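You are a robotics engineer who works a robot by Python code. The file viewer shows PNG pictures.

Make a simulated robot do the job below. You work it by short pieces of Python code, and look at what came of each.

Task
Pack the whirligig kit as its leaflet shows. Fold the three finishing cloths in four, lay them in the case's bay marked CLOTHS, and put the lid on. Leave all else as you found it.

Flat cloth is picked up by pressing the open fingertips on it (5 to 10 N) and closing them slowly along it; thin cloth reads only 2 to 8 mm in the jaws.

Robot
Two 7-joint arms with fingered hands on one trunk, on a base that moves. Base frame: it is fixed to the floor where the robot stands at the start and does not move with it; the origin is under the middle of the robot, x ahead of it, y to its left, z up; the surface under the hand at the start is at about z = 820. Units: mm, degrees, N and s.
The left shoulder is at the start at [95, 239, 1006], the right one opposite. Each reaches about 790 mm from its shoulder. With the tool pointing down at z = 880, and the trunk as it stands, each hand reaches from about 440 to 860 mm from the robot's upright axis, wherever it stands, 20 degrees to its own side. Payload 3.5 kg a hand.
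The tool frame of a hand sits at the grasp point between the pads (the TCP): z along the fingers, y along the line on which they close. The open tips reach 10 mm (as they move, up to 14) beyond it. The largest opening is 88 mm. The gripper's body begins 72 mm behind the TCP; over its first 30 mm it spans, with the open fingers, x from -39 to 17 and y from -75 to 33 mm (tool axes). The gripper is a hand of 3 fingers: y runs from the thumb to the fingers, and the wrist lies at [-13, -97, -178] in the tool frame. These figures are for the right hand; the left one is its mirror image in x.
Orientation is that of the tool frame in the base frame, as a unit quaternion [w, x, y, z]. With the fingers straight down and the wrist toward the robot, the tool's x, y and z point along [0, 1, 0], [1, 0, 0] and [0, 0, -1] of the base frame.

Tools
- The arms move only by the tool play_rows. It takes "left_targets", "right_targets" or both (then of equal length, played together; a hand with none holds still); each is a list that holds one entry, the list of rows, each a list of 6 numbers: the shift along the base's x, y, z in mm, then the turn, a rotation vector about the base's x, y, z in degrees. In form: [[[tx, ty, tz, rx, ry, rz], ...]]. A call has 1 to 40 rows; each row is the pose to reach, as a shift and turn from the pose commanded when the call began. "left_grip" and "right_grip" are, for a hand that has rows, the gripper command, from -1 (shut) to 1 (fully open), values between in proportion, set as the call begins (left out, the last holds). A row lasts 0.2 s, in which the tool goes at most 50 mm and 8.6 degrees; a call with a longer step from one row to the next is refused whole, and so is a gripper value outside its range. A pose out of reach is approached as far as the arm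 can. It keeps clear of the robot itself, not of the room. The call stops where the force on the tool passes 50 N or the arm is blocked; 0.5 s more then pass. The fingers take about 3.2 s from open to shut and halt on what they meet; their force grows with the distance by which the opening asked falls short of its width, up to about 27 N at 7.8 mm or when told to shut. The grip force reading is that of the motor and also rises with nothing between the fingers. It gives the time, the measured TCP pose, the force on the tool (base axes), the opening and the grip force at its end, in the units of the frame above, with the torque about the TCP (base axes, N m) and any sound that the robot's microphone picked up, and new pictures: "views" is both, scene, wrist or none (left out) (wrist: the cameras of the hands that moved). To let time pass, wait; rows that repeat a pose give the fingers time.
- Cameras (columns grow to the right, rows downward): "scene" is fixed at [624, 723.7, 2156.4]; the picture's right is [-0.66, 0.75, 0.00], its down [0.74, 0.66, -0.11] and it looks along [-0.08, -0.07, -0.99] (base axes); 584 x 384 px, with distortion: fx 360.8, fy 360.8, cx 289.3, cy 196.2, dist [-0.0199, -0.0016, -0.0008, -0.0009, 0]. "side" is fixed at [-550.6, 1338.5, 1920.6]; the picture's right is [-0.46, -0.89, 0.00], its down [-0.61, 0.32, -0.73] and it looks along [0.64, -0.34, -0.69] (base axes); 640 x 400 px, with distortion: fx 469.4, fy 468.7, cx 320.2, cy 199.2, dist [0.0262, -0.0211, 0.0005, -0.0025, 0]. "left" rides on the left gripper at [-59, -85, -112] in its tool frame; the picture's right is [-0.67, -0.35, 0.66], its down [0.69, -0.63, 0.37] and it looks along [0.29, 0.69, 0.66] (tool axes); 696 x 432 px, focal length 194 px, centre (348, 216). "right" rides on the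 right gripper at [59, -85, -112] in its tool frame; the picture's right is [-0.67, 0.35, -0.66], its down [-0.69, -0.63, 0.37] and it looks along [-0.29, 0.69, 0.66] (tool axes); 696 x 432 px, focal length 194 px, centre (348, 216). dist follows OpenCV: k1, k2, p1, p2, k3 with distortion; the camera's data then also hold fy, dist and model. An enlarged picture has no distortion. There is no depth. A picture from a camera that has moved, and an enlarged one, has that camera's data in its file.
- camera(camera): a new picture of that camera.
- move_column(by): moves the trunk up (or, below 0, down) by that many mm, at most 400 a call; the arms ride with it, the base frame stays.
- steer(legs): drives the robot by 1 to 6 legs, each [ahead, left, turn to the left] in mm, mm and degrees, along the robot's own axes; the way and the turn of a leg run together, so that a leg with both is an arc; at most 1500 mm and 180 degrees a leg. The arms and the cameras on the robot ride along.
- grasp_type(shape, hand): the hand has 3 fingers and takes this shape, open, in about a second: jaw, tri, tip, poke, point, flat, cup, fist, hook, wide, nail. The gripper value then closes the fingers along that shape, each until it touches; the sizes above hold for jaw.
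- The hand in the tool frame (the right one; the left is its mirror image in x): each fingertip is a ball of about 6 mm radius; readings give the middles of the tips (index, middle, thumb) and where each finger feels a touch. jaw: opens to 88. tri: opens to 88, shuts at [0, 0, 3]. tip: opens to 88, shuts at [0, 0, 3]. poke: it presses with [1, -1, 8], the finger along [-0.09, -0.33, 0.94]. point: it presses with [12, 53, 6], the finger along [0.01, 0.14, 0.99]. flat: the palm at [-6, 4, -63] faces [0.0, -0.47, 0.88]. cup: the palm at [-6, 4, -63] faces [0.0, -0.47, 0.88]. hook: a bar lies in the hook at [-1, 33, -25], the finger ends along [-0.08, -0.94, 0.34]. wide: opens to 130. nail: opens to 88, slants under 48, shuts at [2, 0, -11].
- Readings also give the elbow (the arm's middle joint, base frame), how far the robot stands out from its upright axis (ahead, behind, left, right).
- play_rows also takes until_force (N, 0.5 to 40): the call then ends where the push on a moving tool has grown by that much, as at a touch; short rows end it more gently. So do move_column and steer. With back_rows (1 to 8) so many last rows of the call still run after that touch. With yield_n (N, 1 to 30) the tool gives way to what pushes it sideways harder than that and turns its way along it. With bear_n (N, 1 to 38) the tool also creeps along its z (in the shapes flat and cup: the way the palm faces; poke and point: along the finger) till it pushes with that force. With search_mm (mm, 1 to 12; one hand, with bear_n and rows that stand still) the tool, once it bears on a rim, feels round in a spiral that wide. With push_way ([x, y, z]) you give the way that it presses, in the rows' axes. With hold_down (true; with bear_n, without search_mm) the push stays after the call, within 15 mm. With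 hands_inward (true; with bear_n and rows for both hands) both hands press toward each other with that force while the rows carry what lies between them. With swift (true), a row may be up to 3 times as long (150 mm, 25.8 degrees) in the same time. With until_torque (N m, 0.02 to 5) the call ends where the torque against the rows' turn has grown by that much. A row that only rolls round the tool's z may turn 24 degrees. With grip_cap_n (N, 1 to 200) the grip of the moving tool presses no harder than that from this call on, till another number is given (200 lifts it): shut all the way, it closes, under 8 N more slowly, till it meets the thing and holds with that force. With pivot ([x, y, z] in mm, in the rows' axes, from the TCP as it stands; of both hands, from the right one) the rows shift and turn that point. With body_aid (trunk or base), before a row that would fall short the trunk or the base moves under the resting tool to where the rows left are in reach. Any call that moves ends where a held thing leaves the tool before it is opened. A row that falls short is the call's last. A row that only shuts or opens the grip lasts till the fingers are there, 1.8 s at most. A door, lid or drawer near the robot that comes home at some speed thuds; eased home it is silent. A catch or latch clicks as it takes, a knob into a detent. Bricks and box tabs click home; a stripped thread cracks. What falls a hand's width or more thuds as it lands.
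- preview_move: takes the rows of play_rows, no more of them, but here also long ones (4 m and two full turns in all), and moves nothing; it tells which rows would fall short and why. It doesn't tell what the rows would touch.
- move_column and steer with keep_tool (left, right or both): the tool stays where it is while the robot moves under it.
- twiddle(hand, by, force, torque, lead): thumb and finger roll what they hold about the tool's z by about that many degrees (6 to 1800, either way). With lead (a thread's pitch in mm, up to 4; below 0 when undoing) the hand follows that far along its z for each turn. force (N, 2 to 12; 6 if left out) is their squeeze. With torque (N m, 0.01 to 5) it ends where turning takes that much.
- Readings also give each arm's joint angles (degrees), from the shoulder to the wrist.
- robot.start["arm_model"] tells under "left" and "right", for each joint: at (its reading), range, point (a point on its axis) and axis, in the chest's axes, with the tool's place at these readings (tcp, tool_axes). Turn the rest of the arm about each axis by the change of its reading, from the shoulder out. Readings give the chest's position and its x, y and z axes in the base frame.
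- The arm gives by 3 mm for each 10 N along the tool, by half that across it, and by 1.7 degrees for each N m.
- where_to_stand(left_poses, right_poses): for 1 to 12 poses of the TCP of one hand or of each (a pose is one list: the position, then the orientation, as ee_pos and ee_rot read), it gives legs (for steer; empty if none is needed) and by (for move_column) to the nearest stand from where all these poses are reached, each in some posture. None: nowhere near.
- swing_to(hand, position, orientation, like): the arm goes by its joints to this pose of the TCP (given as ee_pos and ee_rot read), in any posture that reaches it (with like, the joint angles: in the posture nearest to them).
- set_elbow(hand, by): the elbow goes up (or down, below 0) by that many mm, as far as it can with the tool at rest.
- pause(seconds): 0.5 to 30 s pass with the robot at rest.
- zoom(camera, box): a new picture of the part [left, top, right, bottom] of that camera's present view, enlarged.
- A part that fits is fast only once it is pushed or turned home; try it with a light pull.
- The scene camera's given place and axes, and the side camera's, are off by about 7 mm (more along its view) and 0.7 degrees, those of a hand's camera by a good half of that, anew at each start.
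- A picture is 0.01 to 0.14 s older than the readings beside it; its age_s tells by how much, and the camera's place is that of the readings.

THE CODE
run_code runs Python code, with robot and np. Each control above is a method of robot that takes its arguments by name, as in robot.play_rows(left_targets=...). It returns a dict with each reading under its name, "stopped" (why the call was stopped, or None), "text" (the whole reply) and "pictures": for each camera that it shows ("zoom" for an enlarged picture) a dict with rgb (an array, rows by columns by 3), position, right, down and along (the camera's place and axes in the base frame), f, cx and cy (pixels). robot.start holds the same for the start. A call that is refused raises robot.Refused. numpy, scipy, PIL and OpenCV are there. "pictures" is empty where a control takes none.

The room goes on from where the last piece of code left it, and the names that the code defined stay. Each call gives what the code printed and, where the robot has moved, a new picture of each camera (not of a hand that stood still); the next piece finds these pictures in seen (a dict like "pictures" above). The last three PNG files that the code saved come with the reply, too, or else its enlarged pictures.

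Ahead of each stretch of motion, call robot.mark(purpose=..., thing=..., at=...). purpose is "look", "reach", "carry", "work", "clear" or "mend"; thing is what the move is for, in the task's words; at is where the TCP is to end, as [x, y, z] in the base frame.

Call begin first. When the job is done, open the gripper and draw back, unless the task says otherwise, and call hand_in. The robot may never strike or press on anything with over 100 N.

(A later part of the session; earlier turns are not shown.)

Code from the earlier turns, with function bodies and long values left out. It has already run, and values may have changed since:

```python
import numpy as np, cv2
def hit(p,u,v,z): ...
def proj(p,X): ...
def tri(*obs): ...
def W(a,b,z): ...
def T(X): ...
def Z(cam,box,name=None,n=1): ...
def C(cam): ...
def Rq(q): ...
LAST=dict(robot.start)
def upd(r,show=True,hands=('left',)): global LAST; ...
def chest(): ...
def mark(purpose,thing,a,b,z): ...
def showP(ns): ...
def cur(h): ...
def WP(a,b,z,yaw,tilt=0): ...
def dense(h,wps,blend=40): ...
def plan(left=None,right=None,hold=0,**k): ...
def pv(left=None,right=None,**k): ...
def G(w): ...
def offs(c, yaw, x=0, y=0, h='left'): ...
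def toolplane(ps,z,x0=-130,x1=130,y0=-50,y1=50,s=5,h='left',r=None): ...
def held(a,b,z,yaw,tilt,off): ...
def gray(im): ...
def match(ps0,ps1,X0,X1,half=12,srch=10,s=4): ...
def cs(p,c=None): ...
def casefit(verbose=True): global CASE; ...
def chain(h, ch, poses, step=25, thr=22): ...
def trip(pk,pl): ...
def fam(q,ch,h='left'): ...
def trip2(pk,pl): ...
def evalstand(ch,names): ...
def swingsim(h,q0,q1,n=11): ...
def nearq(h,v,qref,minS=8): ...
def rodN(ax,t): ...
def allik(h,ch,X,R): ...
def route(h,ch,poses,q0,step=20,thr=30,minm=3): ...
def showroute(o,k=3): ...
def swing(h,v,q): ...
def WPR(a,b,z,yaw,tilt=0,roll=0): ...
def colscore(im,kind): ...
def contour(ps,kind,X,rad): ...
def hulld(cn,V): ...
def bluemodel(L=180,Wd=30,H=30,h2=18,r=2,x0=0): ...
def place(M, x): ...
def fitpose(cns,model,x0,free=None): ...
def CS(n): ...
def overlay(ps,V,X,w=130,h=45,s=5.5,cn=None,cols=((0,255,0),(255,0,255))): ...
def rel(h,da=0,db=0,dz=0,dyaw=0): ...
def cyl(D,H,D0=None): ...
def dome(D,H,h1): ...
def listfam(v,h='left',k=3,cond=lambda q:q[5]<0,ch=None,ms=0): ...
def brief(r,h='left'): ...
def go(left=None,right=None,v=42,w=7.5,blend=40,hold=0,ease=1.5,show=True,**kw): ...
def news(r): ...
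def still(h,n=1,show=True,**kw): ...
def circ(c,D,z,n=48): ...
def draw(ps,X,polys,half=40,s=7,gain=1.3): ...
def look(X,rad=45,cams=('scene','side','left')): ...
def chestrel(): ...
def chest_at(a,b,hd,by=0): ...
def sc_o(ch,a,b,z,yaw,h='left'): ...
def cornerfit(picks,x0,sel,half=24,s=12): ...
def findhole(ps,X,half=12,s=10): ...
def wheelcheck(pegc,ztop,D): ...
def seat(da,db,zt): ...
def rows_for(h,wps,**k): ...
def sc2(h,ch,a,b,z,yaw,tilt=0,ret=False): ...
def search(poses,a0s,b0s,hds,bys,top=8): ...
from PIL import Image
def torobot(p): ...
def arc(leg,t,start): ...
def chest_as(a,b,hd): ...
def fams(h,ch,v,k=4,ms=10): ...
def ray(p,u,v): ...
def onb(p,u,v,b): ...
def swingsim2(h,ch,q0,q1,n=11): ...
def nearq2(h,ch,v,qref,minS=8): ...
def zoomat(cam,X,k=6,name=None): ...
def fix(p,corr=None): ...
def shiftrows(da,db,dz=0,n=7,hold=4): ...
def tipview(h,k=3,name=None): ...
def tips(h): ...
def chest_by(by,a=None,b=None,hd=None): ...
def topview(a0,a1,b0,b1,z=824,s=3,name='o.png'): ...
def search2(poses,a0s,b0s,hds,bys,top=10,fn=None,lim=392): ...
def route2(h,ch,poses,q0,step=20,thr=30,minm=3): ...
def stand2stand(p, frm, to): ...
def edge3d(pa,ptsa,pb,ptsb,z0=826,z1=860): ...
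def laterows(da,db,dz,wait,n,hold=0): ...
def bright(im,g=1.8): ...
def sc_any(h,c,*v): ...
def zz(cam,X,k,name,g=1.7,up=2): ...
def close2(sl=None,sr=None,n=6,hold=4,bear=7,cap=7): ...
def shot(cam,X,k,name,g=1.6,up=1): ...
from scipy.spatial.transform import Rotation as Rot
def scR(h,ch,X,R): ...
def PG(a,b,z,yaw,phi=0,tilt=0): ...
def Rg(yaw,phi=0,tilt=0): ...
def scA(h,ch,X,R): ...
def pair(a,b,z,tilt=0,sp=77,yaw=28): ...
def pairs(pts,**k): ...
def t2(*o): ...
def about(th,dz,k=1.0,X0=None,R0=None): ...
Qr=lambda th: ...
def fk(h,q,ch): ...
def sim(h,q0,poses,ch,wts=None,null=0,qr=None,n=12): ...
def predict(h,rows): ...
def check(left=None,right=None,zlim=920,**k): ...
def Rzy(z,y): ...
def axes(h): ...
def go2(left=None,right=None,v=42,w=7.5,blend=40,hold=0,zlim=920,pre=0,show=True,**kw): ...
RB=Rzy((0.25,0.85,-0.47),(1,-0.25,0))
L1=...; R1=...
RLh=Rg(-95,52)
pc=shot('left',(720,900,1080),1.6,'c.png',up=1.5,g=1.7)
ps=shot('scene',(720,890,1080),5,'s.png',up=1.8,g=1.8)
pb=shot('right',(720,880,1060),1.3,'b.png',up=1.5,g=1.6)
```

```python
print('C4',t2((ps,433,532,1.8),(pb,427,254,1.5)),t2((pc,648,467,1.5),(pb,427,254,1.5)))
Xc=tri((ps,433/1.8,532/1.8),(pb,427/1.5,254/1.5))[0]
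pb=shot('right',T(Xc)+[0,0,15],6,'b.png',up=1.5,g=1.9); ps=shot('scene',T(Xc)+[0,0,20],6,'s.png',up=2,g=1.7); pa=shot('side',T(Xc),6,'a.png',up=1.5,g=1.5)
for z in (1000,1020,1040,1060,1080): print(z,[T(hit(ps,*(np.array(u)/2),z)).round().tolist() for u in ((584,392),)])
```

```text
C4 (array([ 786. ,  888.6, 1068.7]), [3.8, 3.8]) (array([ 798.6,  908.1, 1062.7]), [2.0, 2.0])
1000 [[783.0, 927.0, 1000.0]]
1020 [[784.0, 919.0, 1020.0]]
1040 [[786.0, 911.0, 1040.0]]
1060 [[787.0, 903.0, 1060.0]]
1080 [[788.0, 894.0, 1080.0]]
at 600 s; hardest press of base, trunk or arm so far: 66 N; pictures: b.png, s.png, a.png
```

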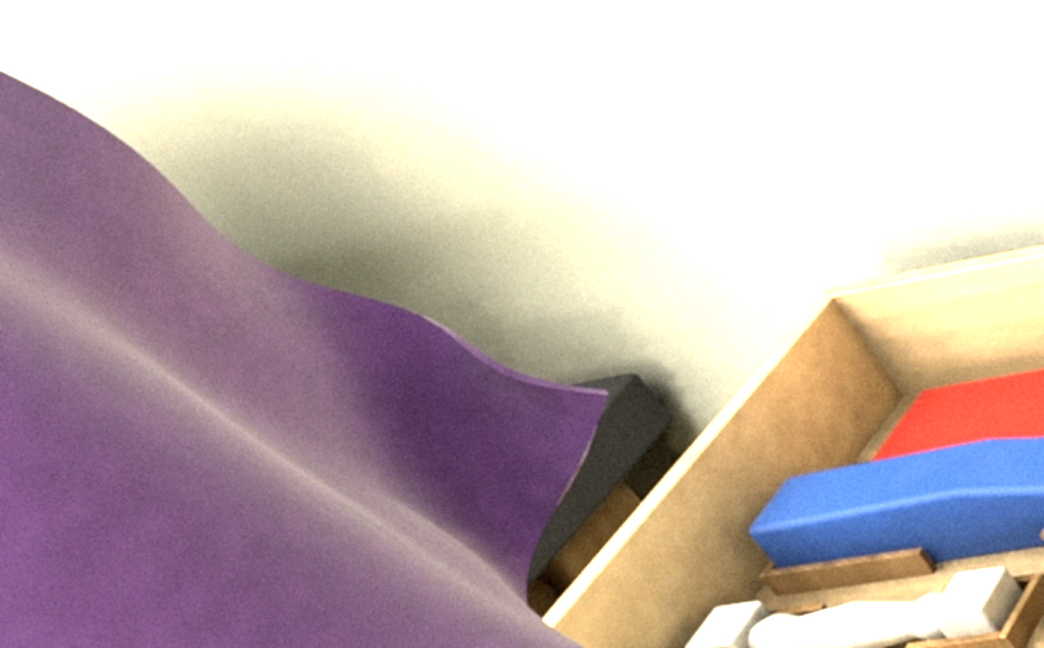

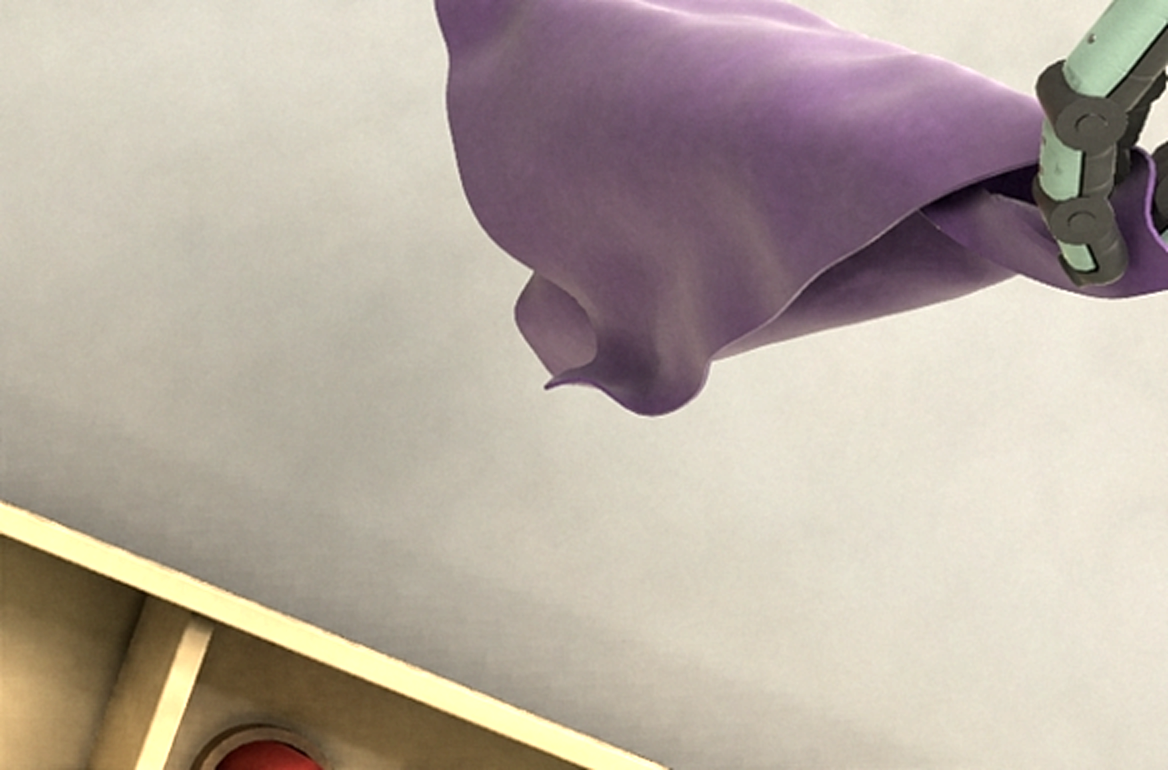

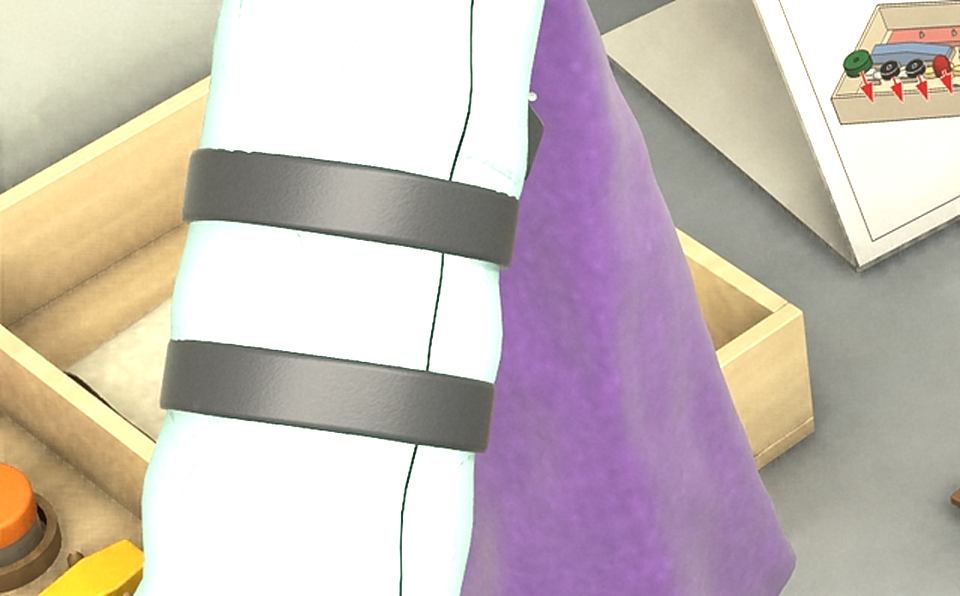

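```python
print('tip',t2((ps,546,387,2),(pb,607,392,1.5)))
print('edge1',t2((ps,655,414,2),(pb,420,316,1.5)),t2((ps,590,382,2),(pb,510,372,1.5)),t2((ps,710,362,2),(pb,280,272,1.5)))
print('edge2',t2((ps,595,345,2),(pb,528,590,1.5)),t2((ps,590,360,2),(pb,560,500,1.5)))
print('cone right side',t2((ps,470,205,2),(pb,545,628,1.5)))
print(T(cur('right')[0]),tips('right'))
```

```text
tip (array([ 789.7,  889.2, 1068.2]), [0.8, 0.8])
edge1 (array([ 788.2,  908. , 1087.1]), [2.0, 2.0]) (array([ 785. ,  895.5, 1077.3]), [0.7, 0.7]) (array([ 774.2,  907.6, 1104.6]), [4.3, 4.3])
edge2 (array([ 773.5,  906.7, 1047.1]), [0.1, 0.1]) (array([ 779.7,  900.7, 1057.4]), [2.2, 2.2])
cone right side (array([ 748.3,  863.6, 1062.3]), [5.5, 5.5])
[ 705.1  710.  1074.9] [[ 730.7  708.5 1077.7]
 [ 728.2  702.9 1065. ]
 [ 681.   719.3 1073.4]]
at 600 s; hardest press of base, trunk or arm so far: 66 N; pictures: none, as the robot has not moved
```

```python
RB2=Rzy((-0.45,0.80,-0.40),(0.87,0.49,0)); Xg=W(782,905,1068.)
R1=[(Xg+RB2.apply([0,0,-70.]),RB2),(Xg,RB2)]
mark('reach','purple finishing cloth',782,905,1068)
go2(None,R1,v=28,blend=20,hold=1,right_grip=G(24))
print(tips('right'))
pb=shot('right',(782,905,1068),4,'b.png',up=1.5,g=1.9); ps=shot('scene',(782,905,1068),6,'s.png',up=1.8,g=1.7)
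```

```text
right elbow zmin 1111.0 bmin 331.0 end [ 523.  577. 1111.] q [ 89.  20. -49.  37. 144. -61.  25.] min margin 14.0 j 5 |q6|min 22.0
  11 rows: every row is in reach
t 604.1 stopped: None base [136.6 787.1   1.8] chest z 1138.3
  right [ 781.3  905.  1068. ] yaw/tilt/roll (np.float64(29.3), 0.0, 66.5) F [-1.6  1.9  0.8] w 24.1 gf 0.1 q [ 87  19 -42  38 136 -64  28] elbow [ 521.  579. 1103.]
[[ 793.8  918.3 1070.9]
 [ 797.1  913.4 1058.6]
 [ 763.6  896.8 1067.1]]
at 604 s; hardest press of base, trunk or arm so far: 66 N; pictures: scene, right, side, b.png, s.png
```

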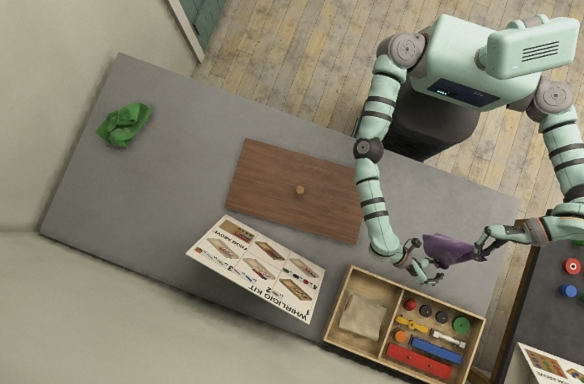

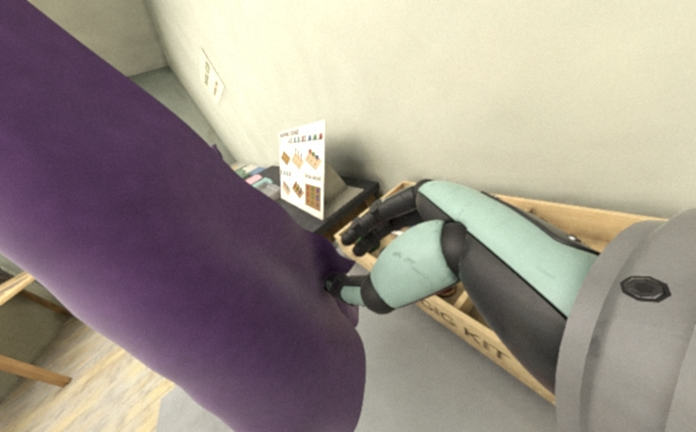

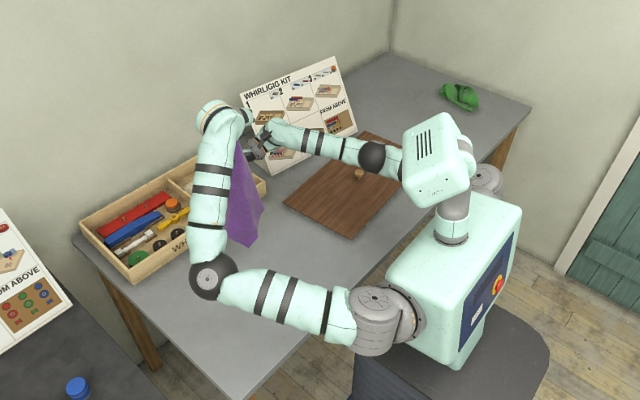

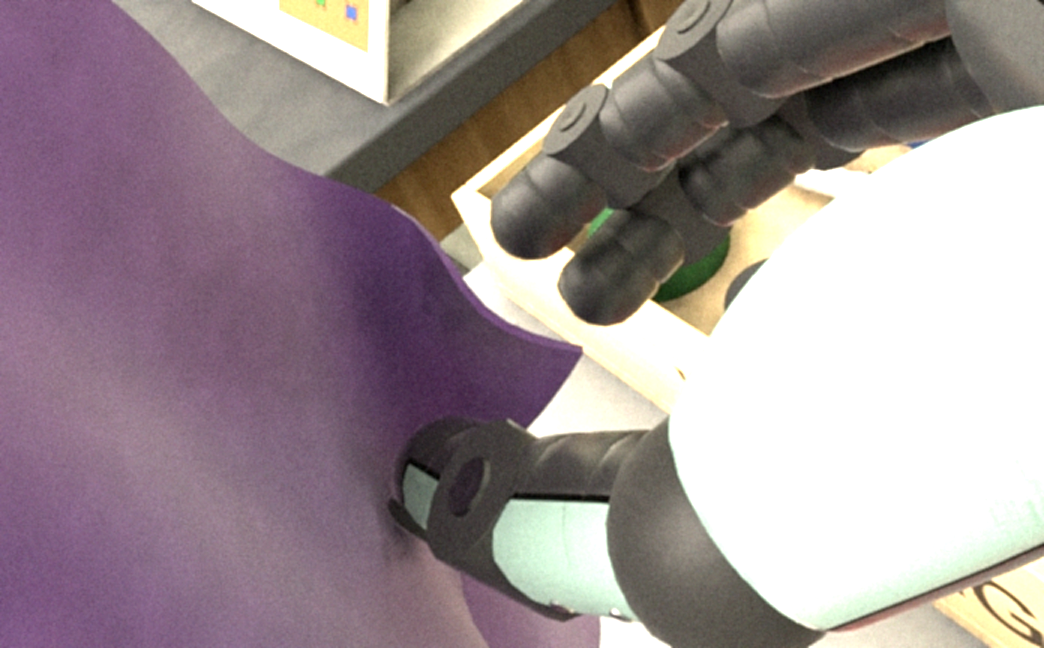

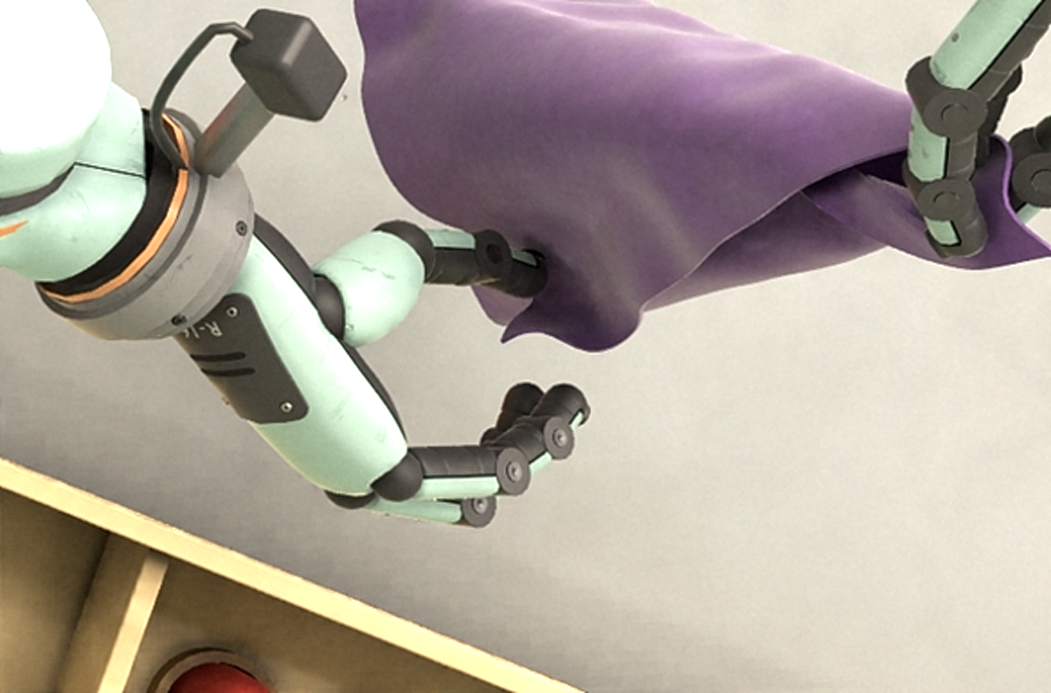

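```python
mark('work','purple finishing cloth',776,903,1068)
r=robot.play_rows(right_targets=shiftrows(-6,-2,0,n=4,hold=3),right_grip=-1,grip_cap_n=7); upd(r,True,['right']); print(LAST['right_fingertips'])
pb=shot('right',(782,905,1068),4,'b.png',up=1.3,g=1.9); ps=shot('scene',(770,905,1100),5,'s.png',up=1.8,g=1.7)
print(np.linalg.norm(cur('left')[0]-cur('right')[0]))
```

```text
t 605.9 stopped: None base [136.6 787.1   1.8] chest z 1138.3
  right [ 775.9  902.8 1068.1] yaw/tilt/roll (np.float64(29.3), 0.0, 66.5) F [-0.8  2.3  0.7] w 0.0 gf 6.7 q [ 85  20 -43  43 135 -62  30] elbow [ 520.  569. 1098.]
[[5.2, 0.8, 2.1], [-9.2, 1.2, 3.3], [-0.1, -7.9, 3.7]]
218.20689723287865
at 607 s; hardest press of base, trunk or arm so far: 66 N; pictures: scene, right, side, b.png, s.png
```

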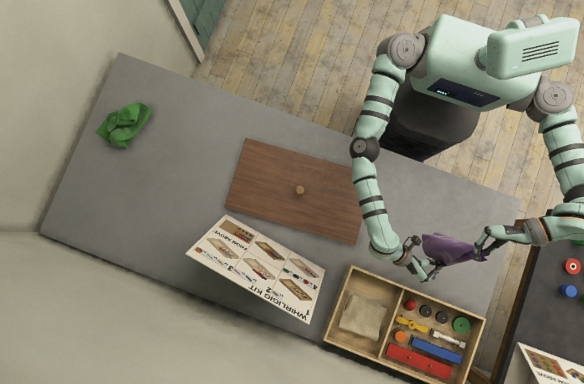

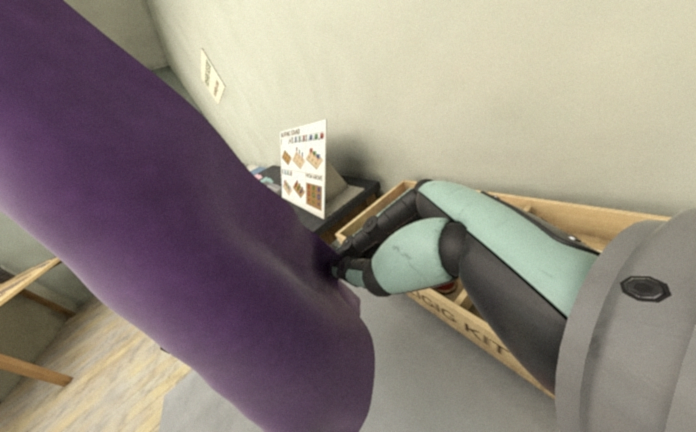

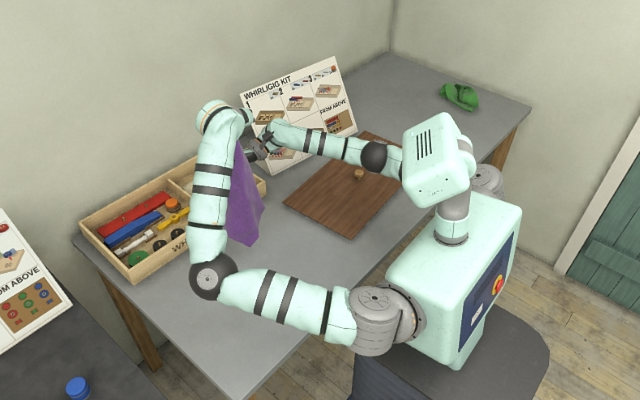

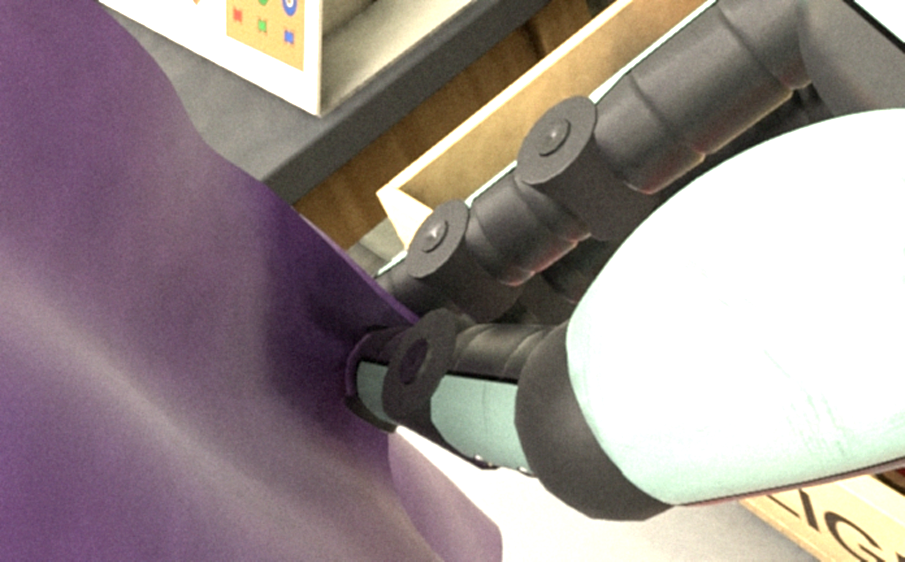

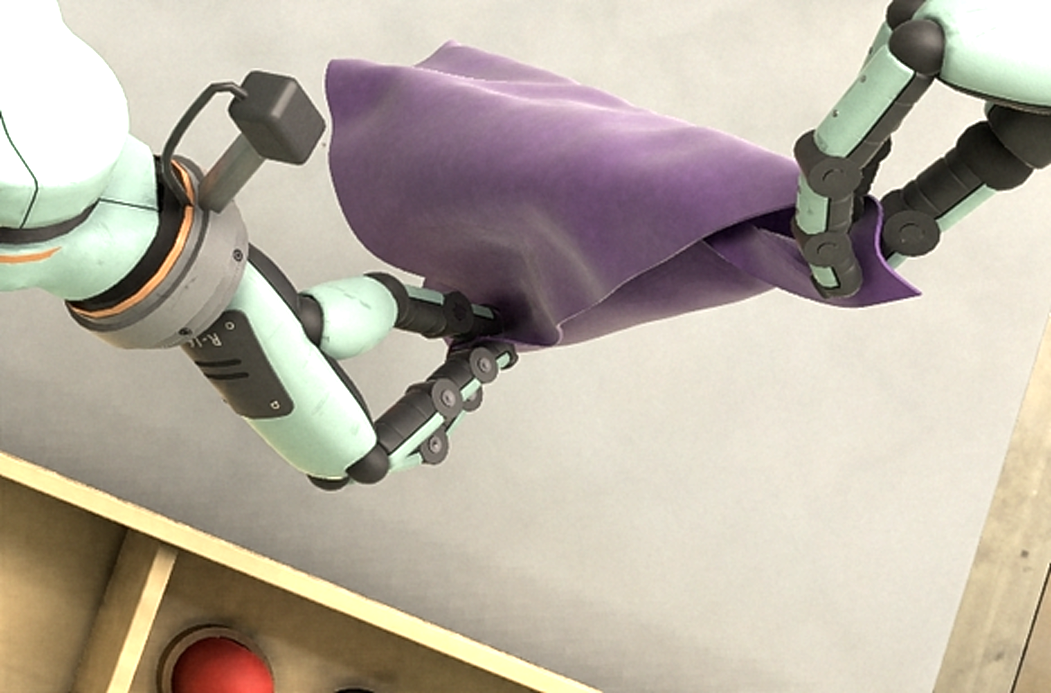

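```python
XL,RL=cur('left'); XR,RR=cur('right')
Lh=PG(780,1076,1135,-15,12,25); Rh=PG(780,854,1135,10,22,25)
def mid(p,q,t,dz=0): return (p[0]+(q[0]-p[0])*t+[0,0,dz],Rot.from_rotvec((q[1]*p[1].inv()).as_rotvec()*t)*p[1])
L1=[mid((XL,RL),Lh,0.5,22),Lh]; R1=[mid((XR,RR),Rh,0.5,12),Rh]
a_=plan(L1,R1,v=26); l=np.array(a_['left_targets'][0])[:,:3]+XL; r_=np.array(a_['right_targets'][0])[:,:3]+XR
print(np.linalg.norm(l-r_,axis=1).round())
mark('mend','purple finishing cloth',780,965,1135)
if np.linalg.norm(l-r_,axis=1).max()<224:
    go2(L1,R1,v=26,hold=2); print(LAST['right_fingertips'],LAST['left_fingertips'])
    pc=shot('left',(780,965,1000),1.1,'c.png',up=1.5,g=1.6); pb=shot('right',(780,965,1000),1.1,'b.png',up=1.5,g=1.6); ps=shot('scene',(780,965,1030),3.5,'s.png',up=1.8,g=1.7)
```

```text
[213. 197. 184. 173. 166. 162. 161. 165. 172. 184. 198. 216. 222.]
  left elbow zmin 1127.0 bmin 1171.0 end [ 411. 1249. 1127.] q [ 71.  64. -31.  98.  71. -79.  49.] min margin 44.0 j 4 |q6|min 76.0
  right elbow zmin 1097.0 bmin 489.0 end [ 513.  491. 1211.] q [103.  42. -72.  88.  65. -58.  96.] min margin 30.0 j 5 |q6|min 43.0
  13 rows: every row is in reach
t 610.7 stopped: None base [136.6 787.1   1.8] chest z 1138.1
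  left [ 780.3 1074.7 1135.6] yaw/tilt/roll (np.float64(-15.2), 24.8, 11.2) F [ 0.9 -0.4 -0.7] w 0.0 gf 7.3 q [ 71  63 -30  98  71 -80  48] elbow [ 412. 1247. 1125.]
  right [ 780.2  854.  1134.7] yaw/tilt/roll (np.float64(9.8), 25.1, 20.0) F [-2.3 -1.   0.8] w 0.0 gf 6.7 q [103  42 -71  88  64 -58  96] elbow [ 511.  491. 1211.]
[[5.1, -1.1, 2.9], [-8.7, -1.3, 1.9], [-0.1, -7.9, 3.7]] [[-6.5, 4.4, 3.2], [9.6, 0.5, 5.3], [0.0, -6.0, 3.5]]
at 611 s; hardest press of base, trunk or arm so far: 66 N; pictures: scene, right, left, side, c.png, b.png, s.png
```

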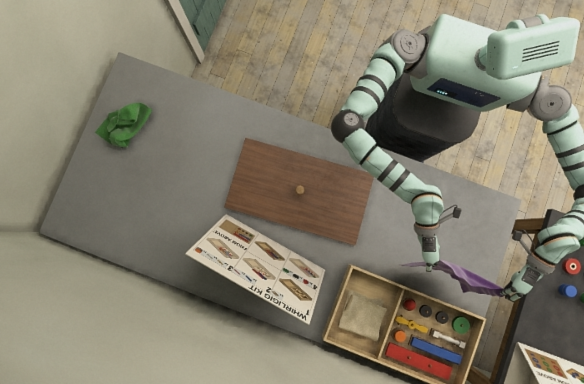

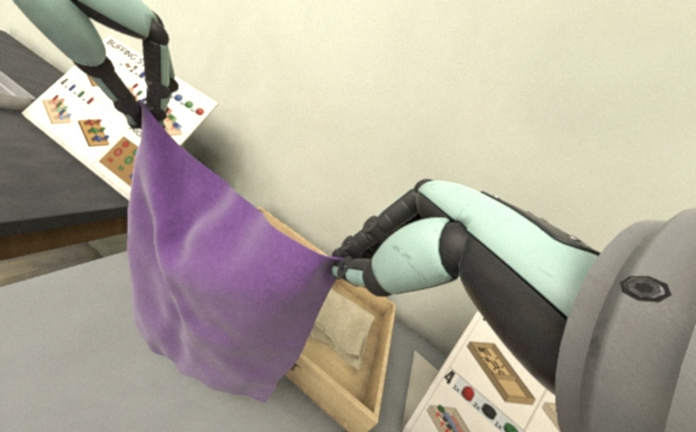

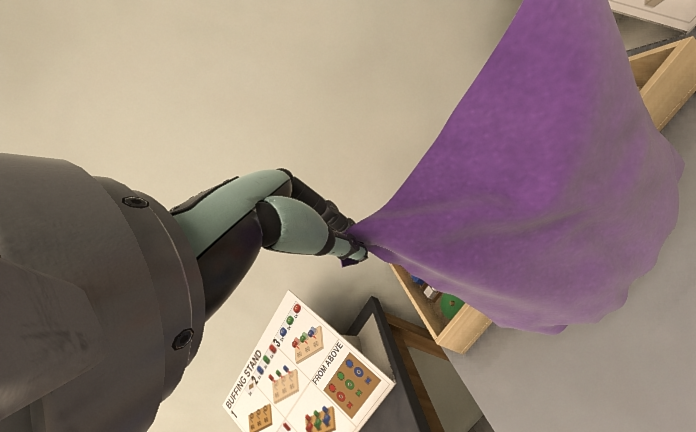

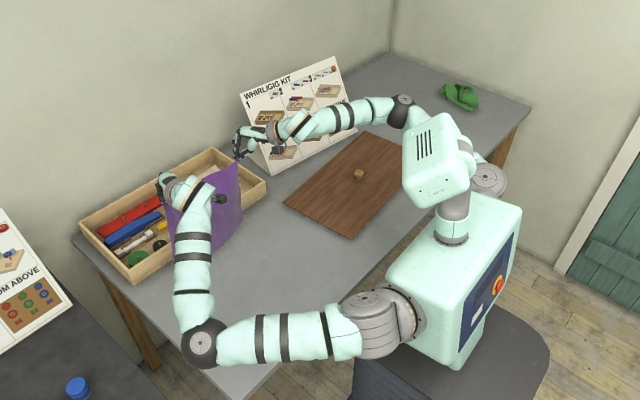

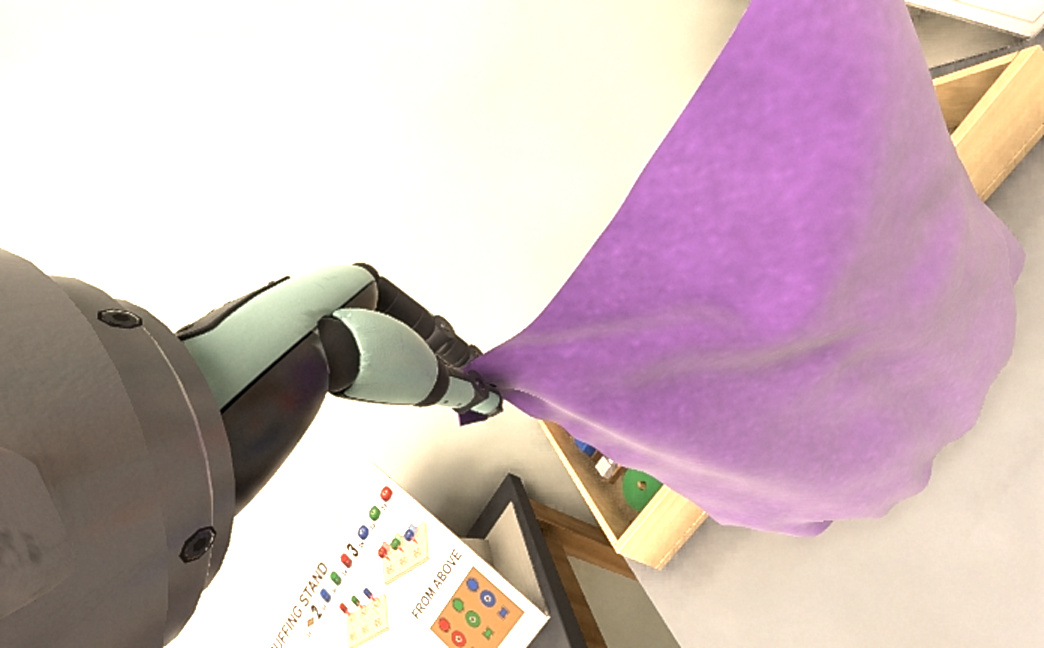

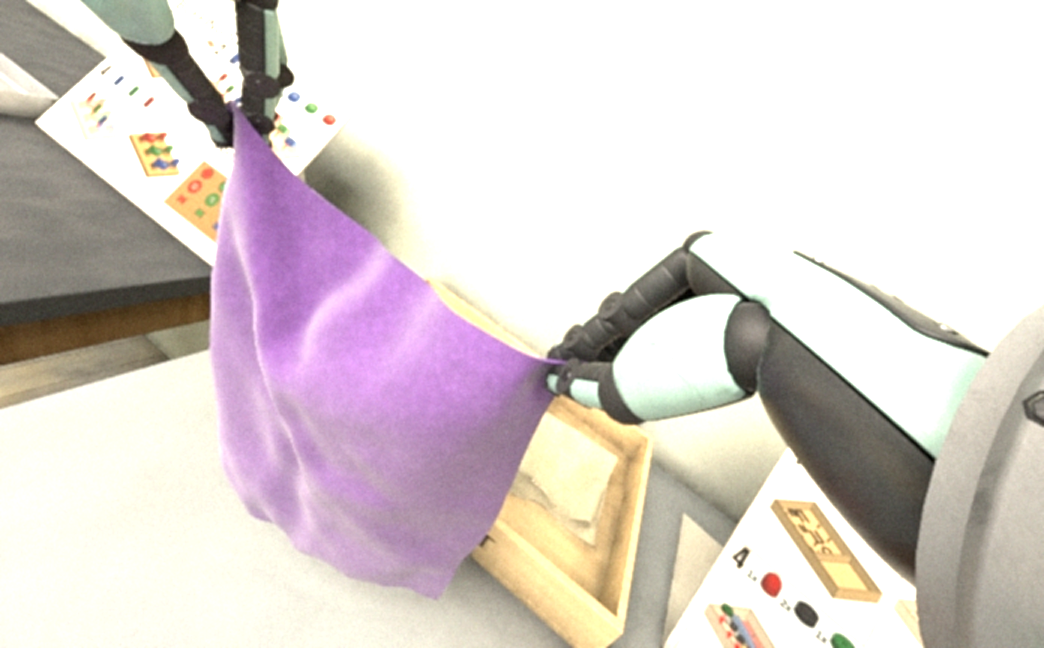

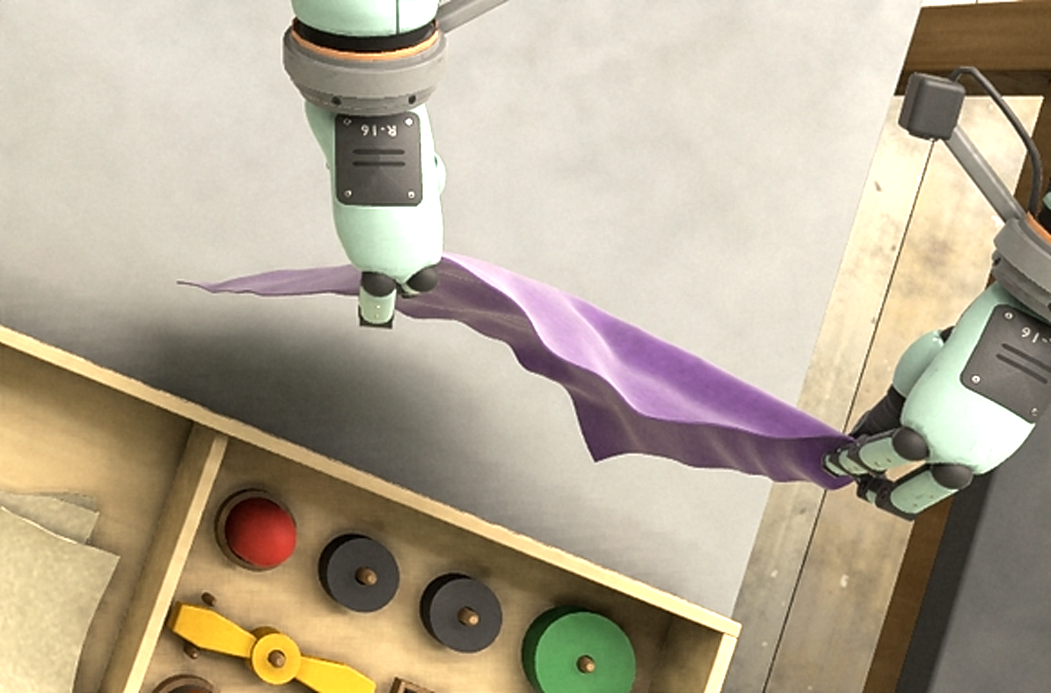

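```python
L1=[PG(788,1079,1085,-15,12,25),PG(700,1079,1035,-18,8,22),PG(585,1079,935,-25,4,14),PG(480,1079,843,-32,0,8)]
R1=[PG(788,851,1085,10,20,25),PG(700,851,1035,14,14,22),PG(585,851,935,25,6,14),PG(480,851,843,35,0,8)]
check(L1,R1,v=22)
```

```text
left elbow zmin 1091.0 bmin 1247.0 end [ 184. 1333. 1112.] q [ -7.  88. -15. 138.  50. -34.  41.] min margin 6.0 j 4 |q6|min 34.0
  right elbow zmin 1074.0 bmin 473.0 end [ 515.  521. 1074.] q [ 83.  29. -95. 130.  48. -97. 126.] min margin 14.0 j 4 |q6|min 57.0
  22 rows: every row is in reach
at 611 s; hardest press of base, trunk or arm so far: 66 N; pictures: scene, side
```

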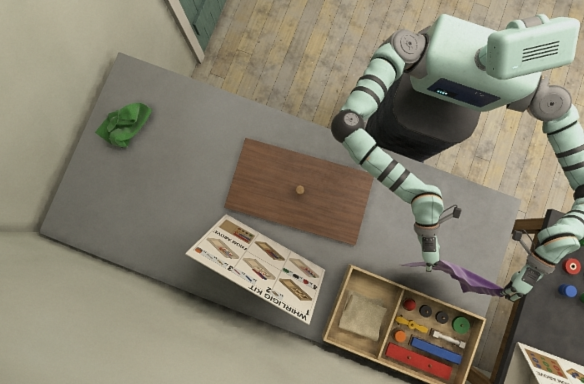

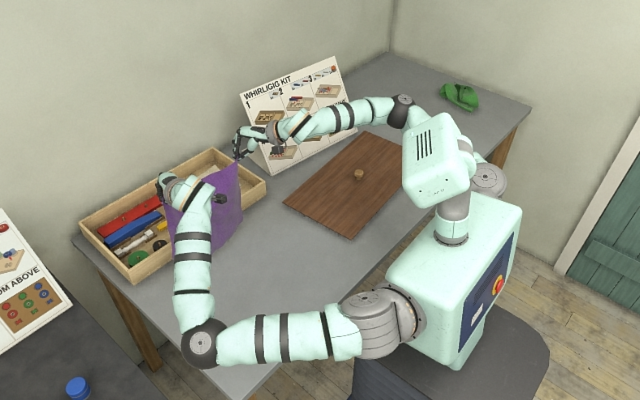

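```python
L1=[PG(800,1079,1085,-15,12,25),PG(715,1079,1035,-18,8,22),PG(600,1079,935,-25,4,12),PG(497,1079,843,-32,0,3)]
R1=[PG(800,851,1085,10,20,25),PG(715,851,1035,14,14,22),PG(600,851,935,25,6,12),PG(497,851,843,33,0,3)]
mark('carry','purple finishing cloth',497,965,843)
go2(L1,R1,v=22,hold=1); print(LAST['right_fingertips'],LAST['left_fingertips'])
topview(400,880,760,1200,s=2)
pc=shot('left',(520,1060,830),1.6,'c.png',up=1.5); pb=shot('right',(520,870,830),1.6,'b.png',up=1.5)
```

```text
left elbow zmin 1087.0 bmin 1246.0 end [ 212. 1331. 1107.] q [  6.  88. -23. 136.  62. -43.  39.] min margin 8.0 j 4 |q6|min 43.0
  right elbow zmin 1091.0 bmin 475.0 end [ 519.  524. 1091.] q [ 86.  30. -93. 126.  56. -92. 122.] min margin 18.0 j 4 |q6|min 56.0
  22 rows: every row is in reach
t 616.1 stopped: None base [136.6 787.1   1.8] chest z 1138.0
  left [ 496.3 1079.3  842.7] yaw/tilt/roll (np.float64(-31.6), 2.8, -0.2) F [-0.2 -0.8  0.1] w 0.0 gf 6.9 q [  7  88 -24 135  62 -43  39] elbow [ 212. 1332. 1107.]
  right [496.5 851.2 843.3] yaw/tilt/roll (np.float64(33.1), 3.0, 0.0) F [-1.3  1.3  0.1] w 0.0 gf 7.1 q [ 86  30 -93 125  56 -91 122] elbow [ 518.  525. 1094.]
[[6.3, -0.9, 3.0], [-8.5, -2.1, 2.2], [-0.1, -6.0, 2.9]] [[-6.5, 4.4, 3.2], [9.7, 1.2, 3.6], [0.0, -6.0, 3.5]]
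at 616 s; hardest press of base, trunk or arm so far: 66 N; pictures: scene, right, left, side, o.png, c.png, b.png
```

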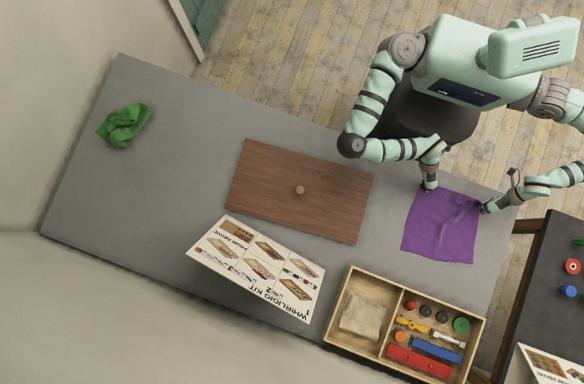

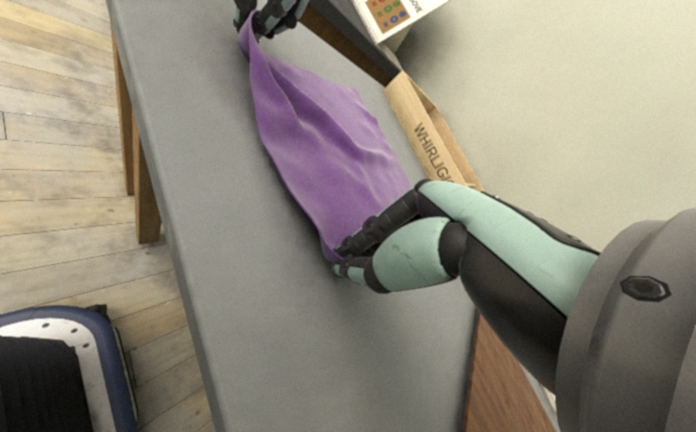

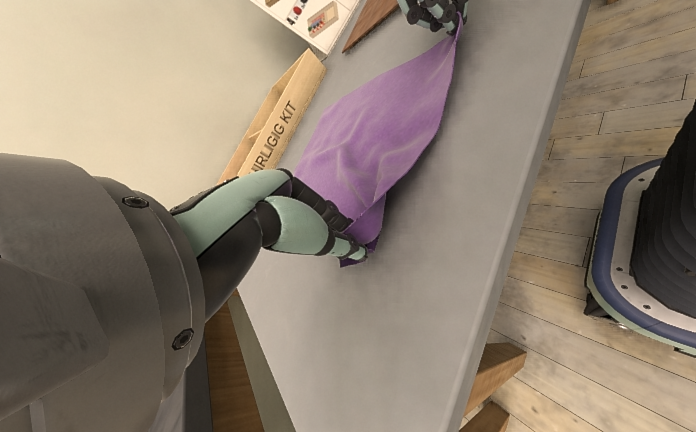

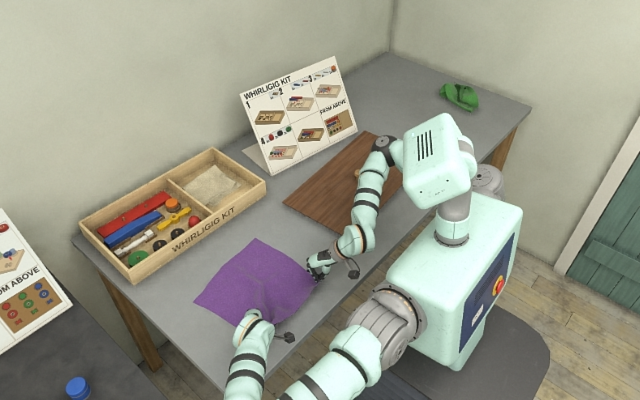

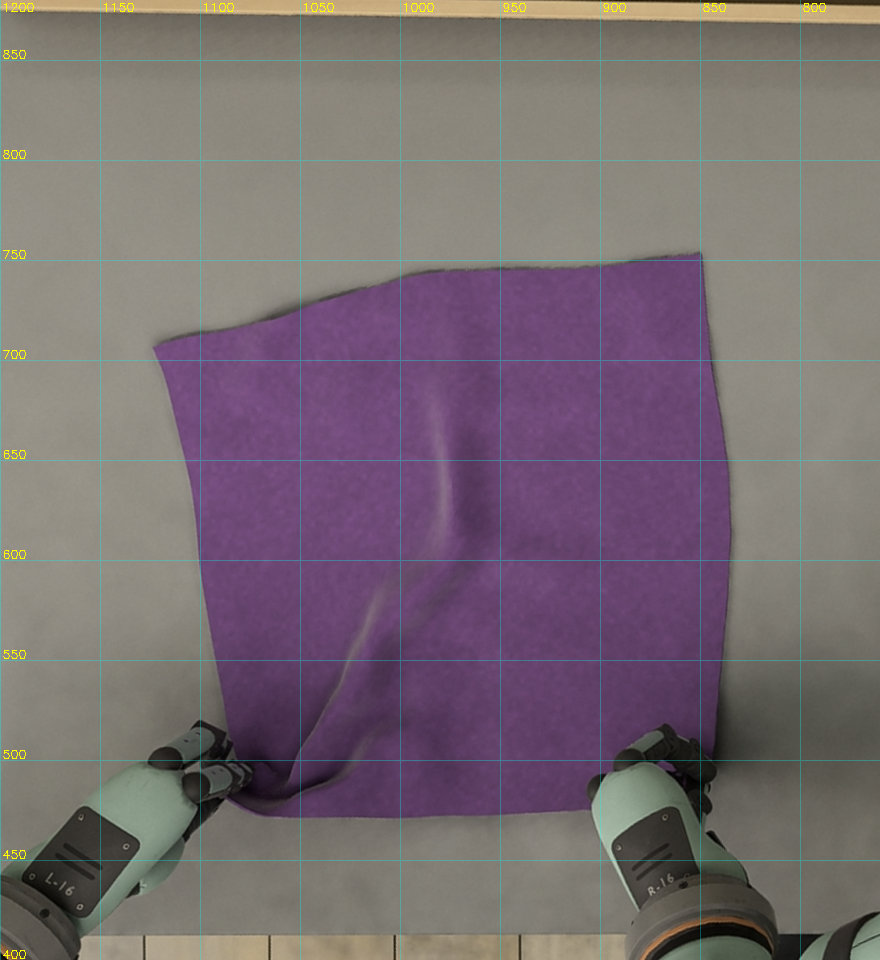

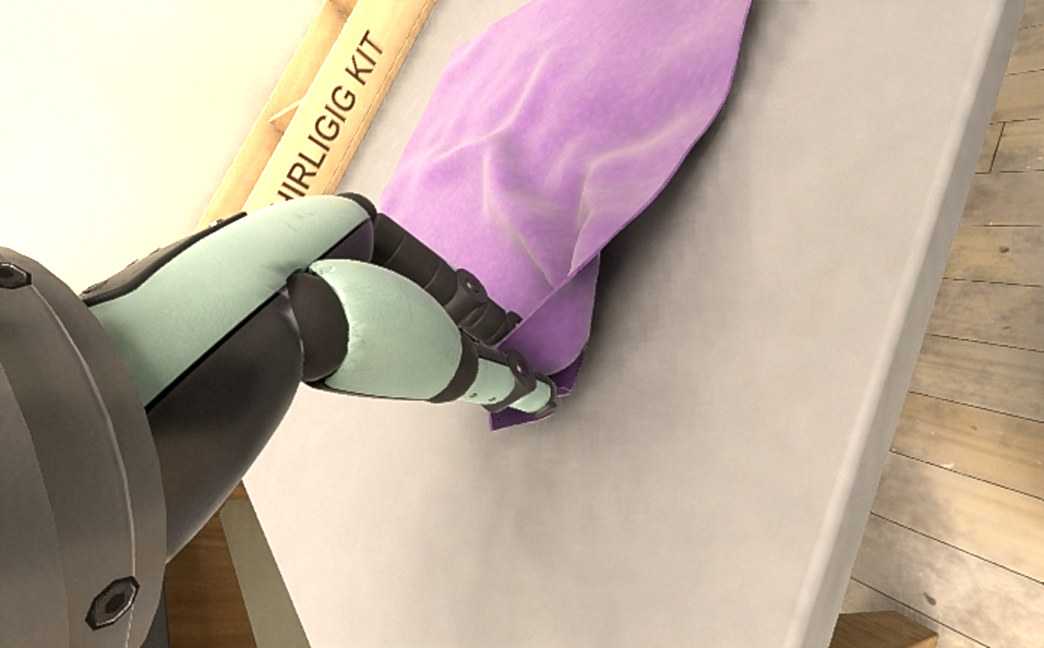

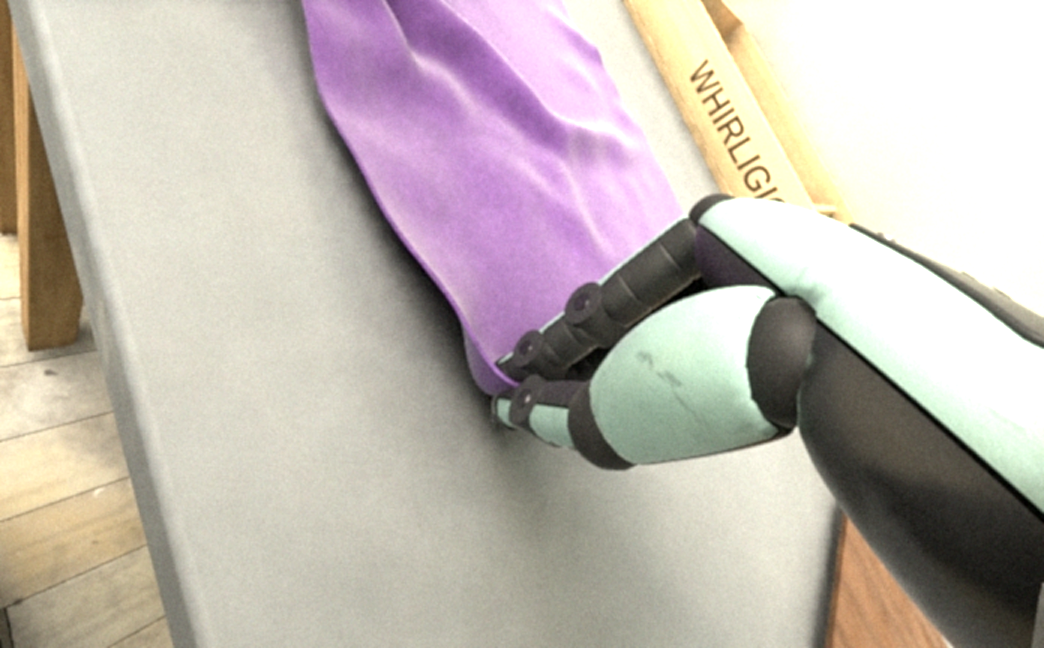

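```python
mark('clear','purple finishing cloth',490,965,890)
L1=[PG(484,1086,846,-32,0,0),PG(490,1090,890,-40,0,0)]; R1=[PG(488,848,846,33,0,0),PG(492,846,890,42,0,0)]
go2(L1,R1,v=16,blend=10,pre=2,left_grip=G(42),right_grip=G(42))
topview(400,880,760,1200,s=2)
pc=shot('left',(520,1060,830),1.6,'c.png',up=1.5); pb=shot('right',(520,870,830),1.6,'b.png',up=1.5)
```

```text
left elbow zmin 1110.0 bmin 1327.0 end [ 219. 1327. 1188.] q [ 11. 103. -23. 136.  85. -34.  20.] min margin 7.0 j 4 |q6|min 34.0
  right elbow zmin 1094.0 bmin 508.0 end [ 520.  508. 1138.] q [ 93.  36. -89. 129.  65. -83. 109.] min margin 15.0 j 4 |q6|min 83.0
  6 rows: every row is in reach
t 619.0 stopped: None base [136.6 787.1   1.8] chest z 1138.0
  left [ 490.6 1090.   890.4] yaw/tilt/roll (np.float64(-40.3), 0.3, -0.1) F [-0.3 -1.3 -0.8] w 41.7 gf 0.1 q [ 12 103 -24 136  85 -34  19] elbow [ 219. 1327. 1189.]
  right [491.7 845.8 889.8] yaw/tilt/roll (np.float64(41.9), -0.2, -0.1) F [-2.1 -0.9 -0.5] w 41.2 gf 0.1 q [ 92  36 -89 129  65 -84 109] elbow [ 521.  508. 1137.]
at 619 s; hardest press of base, trunk or arm so far: 66 N; pictures: scene, right, left, side, o.png, c.png, b.png
```

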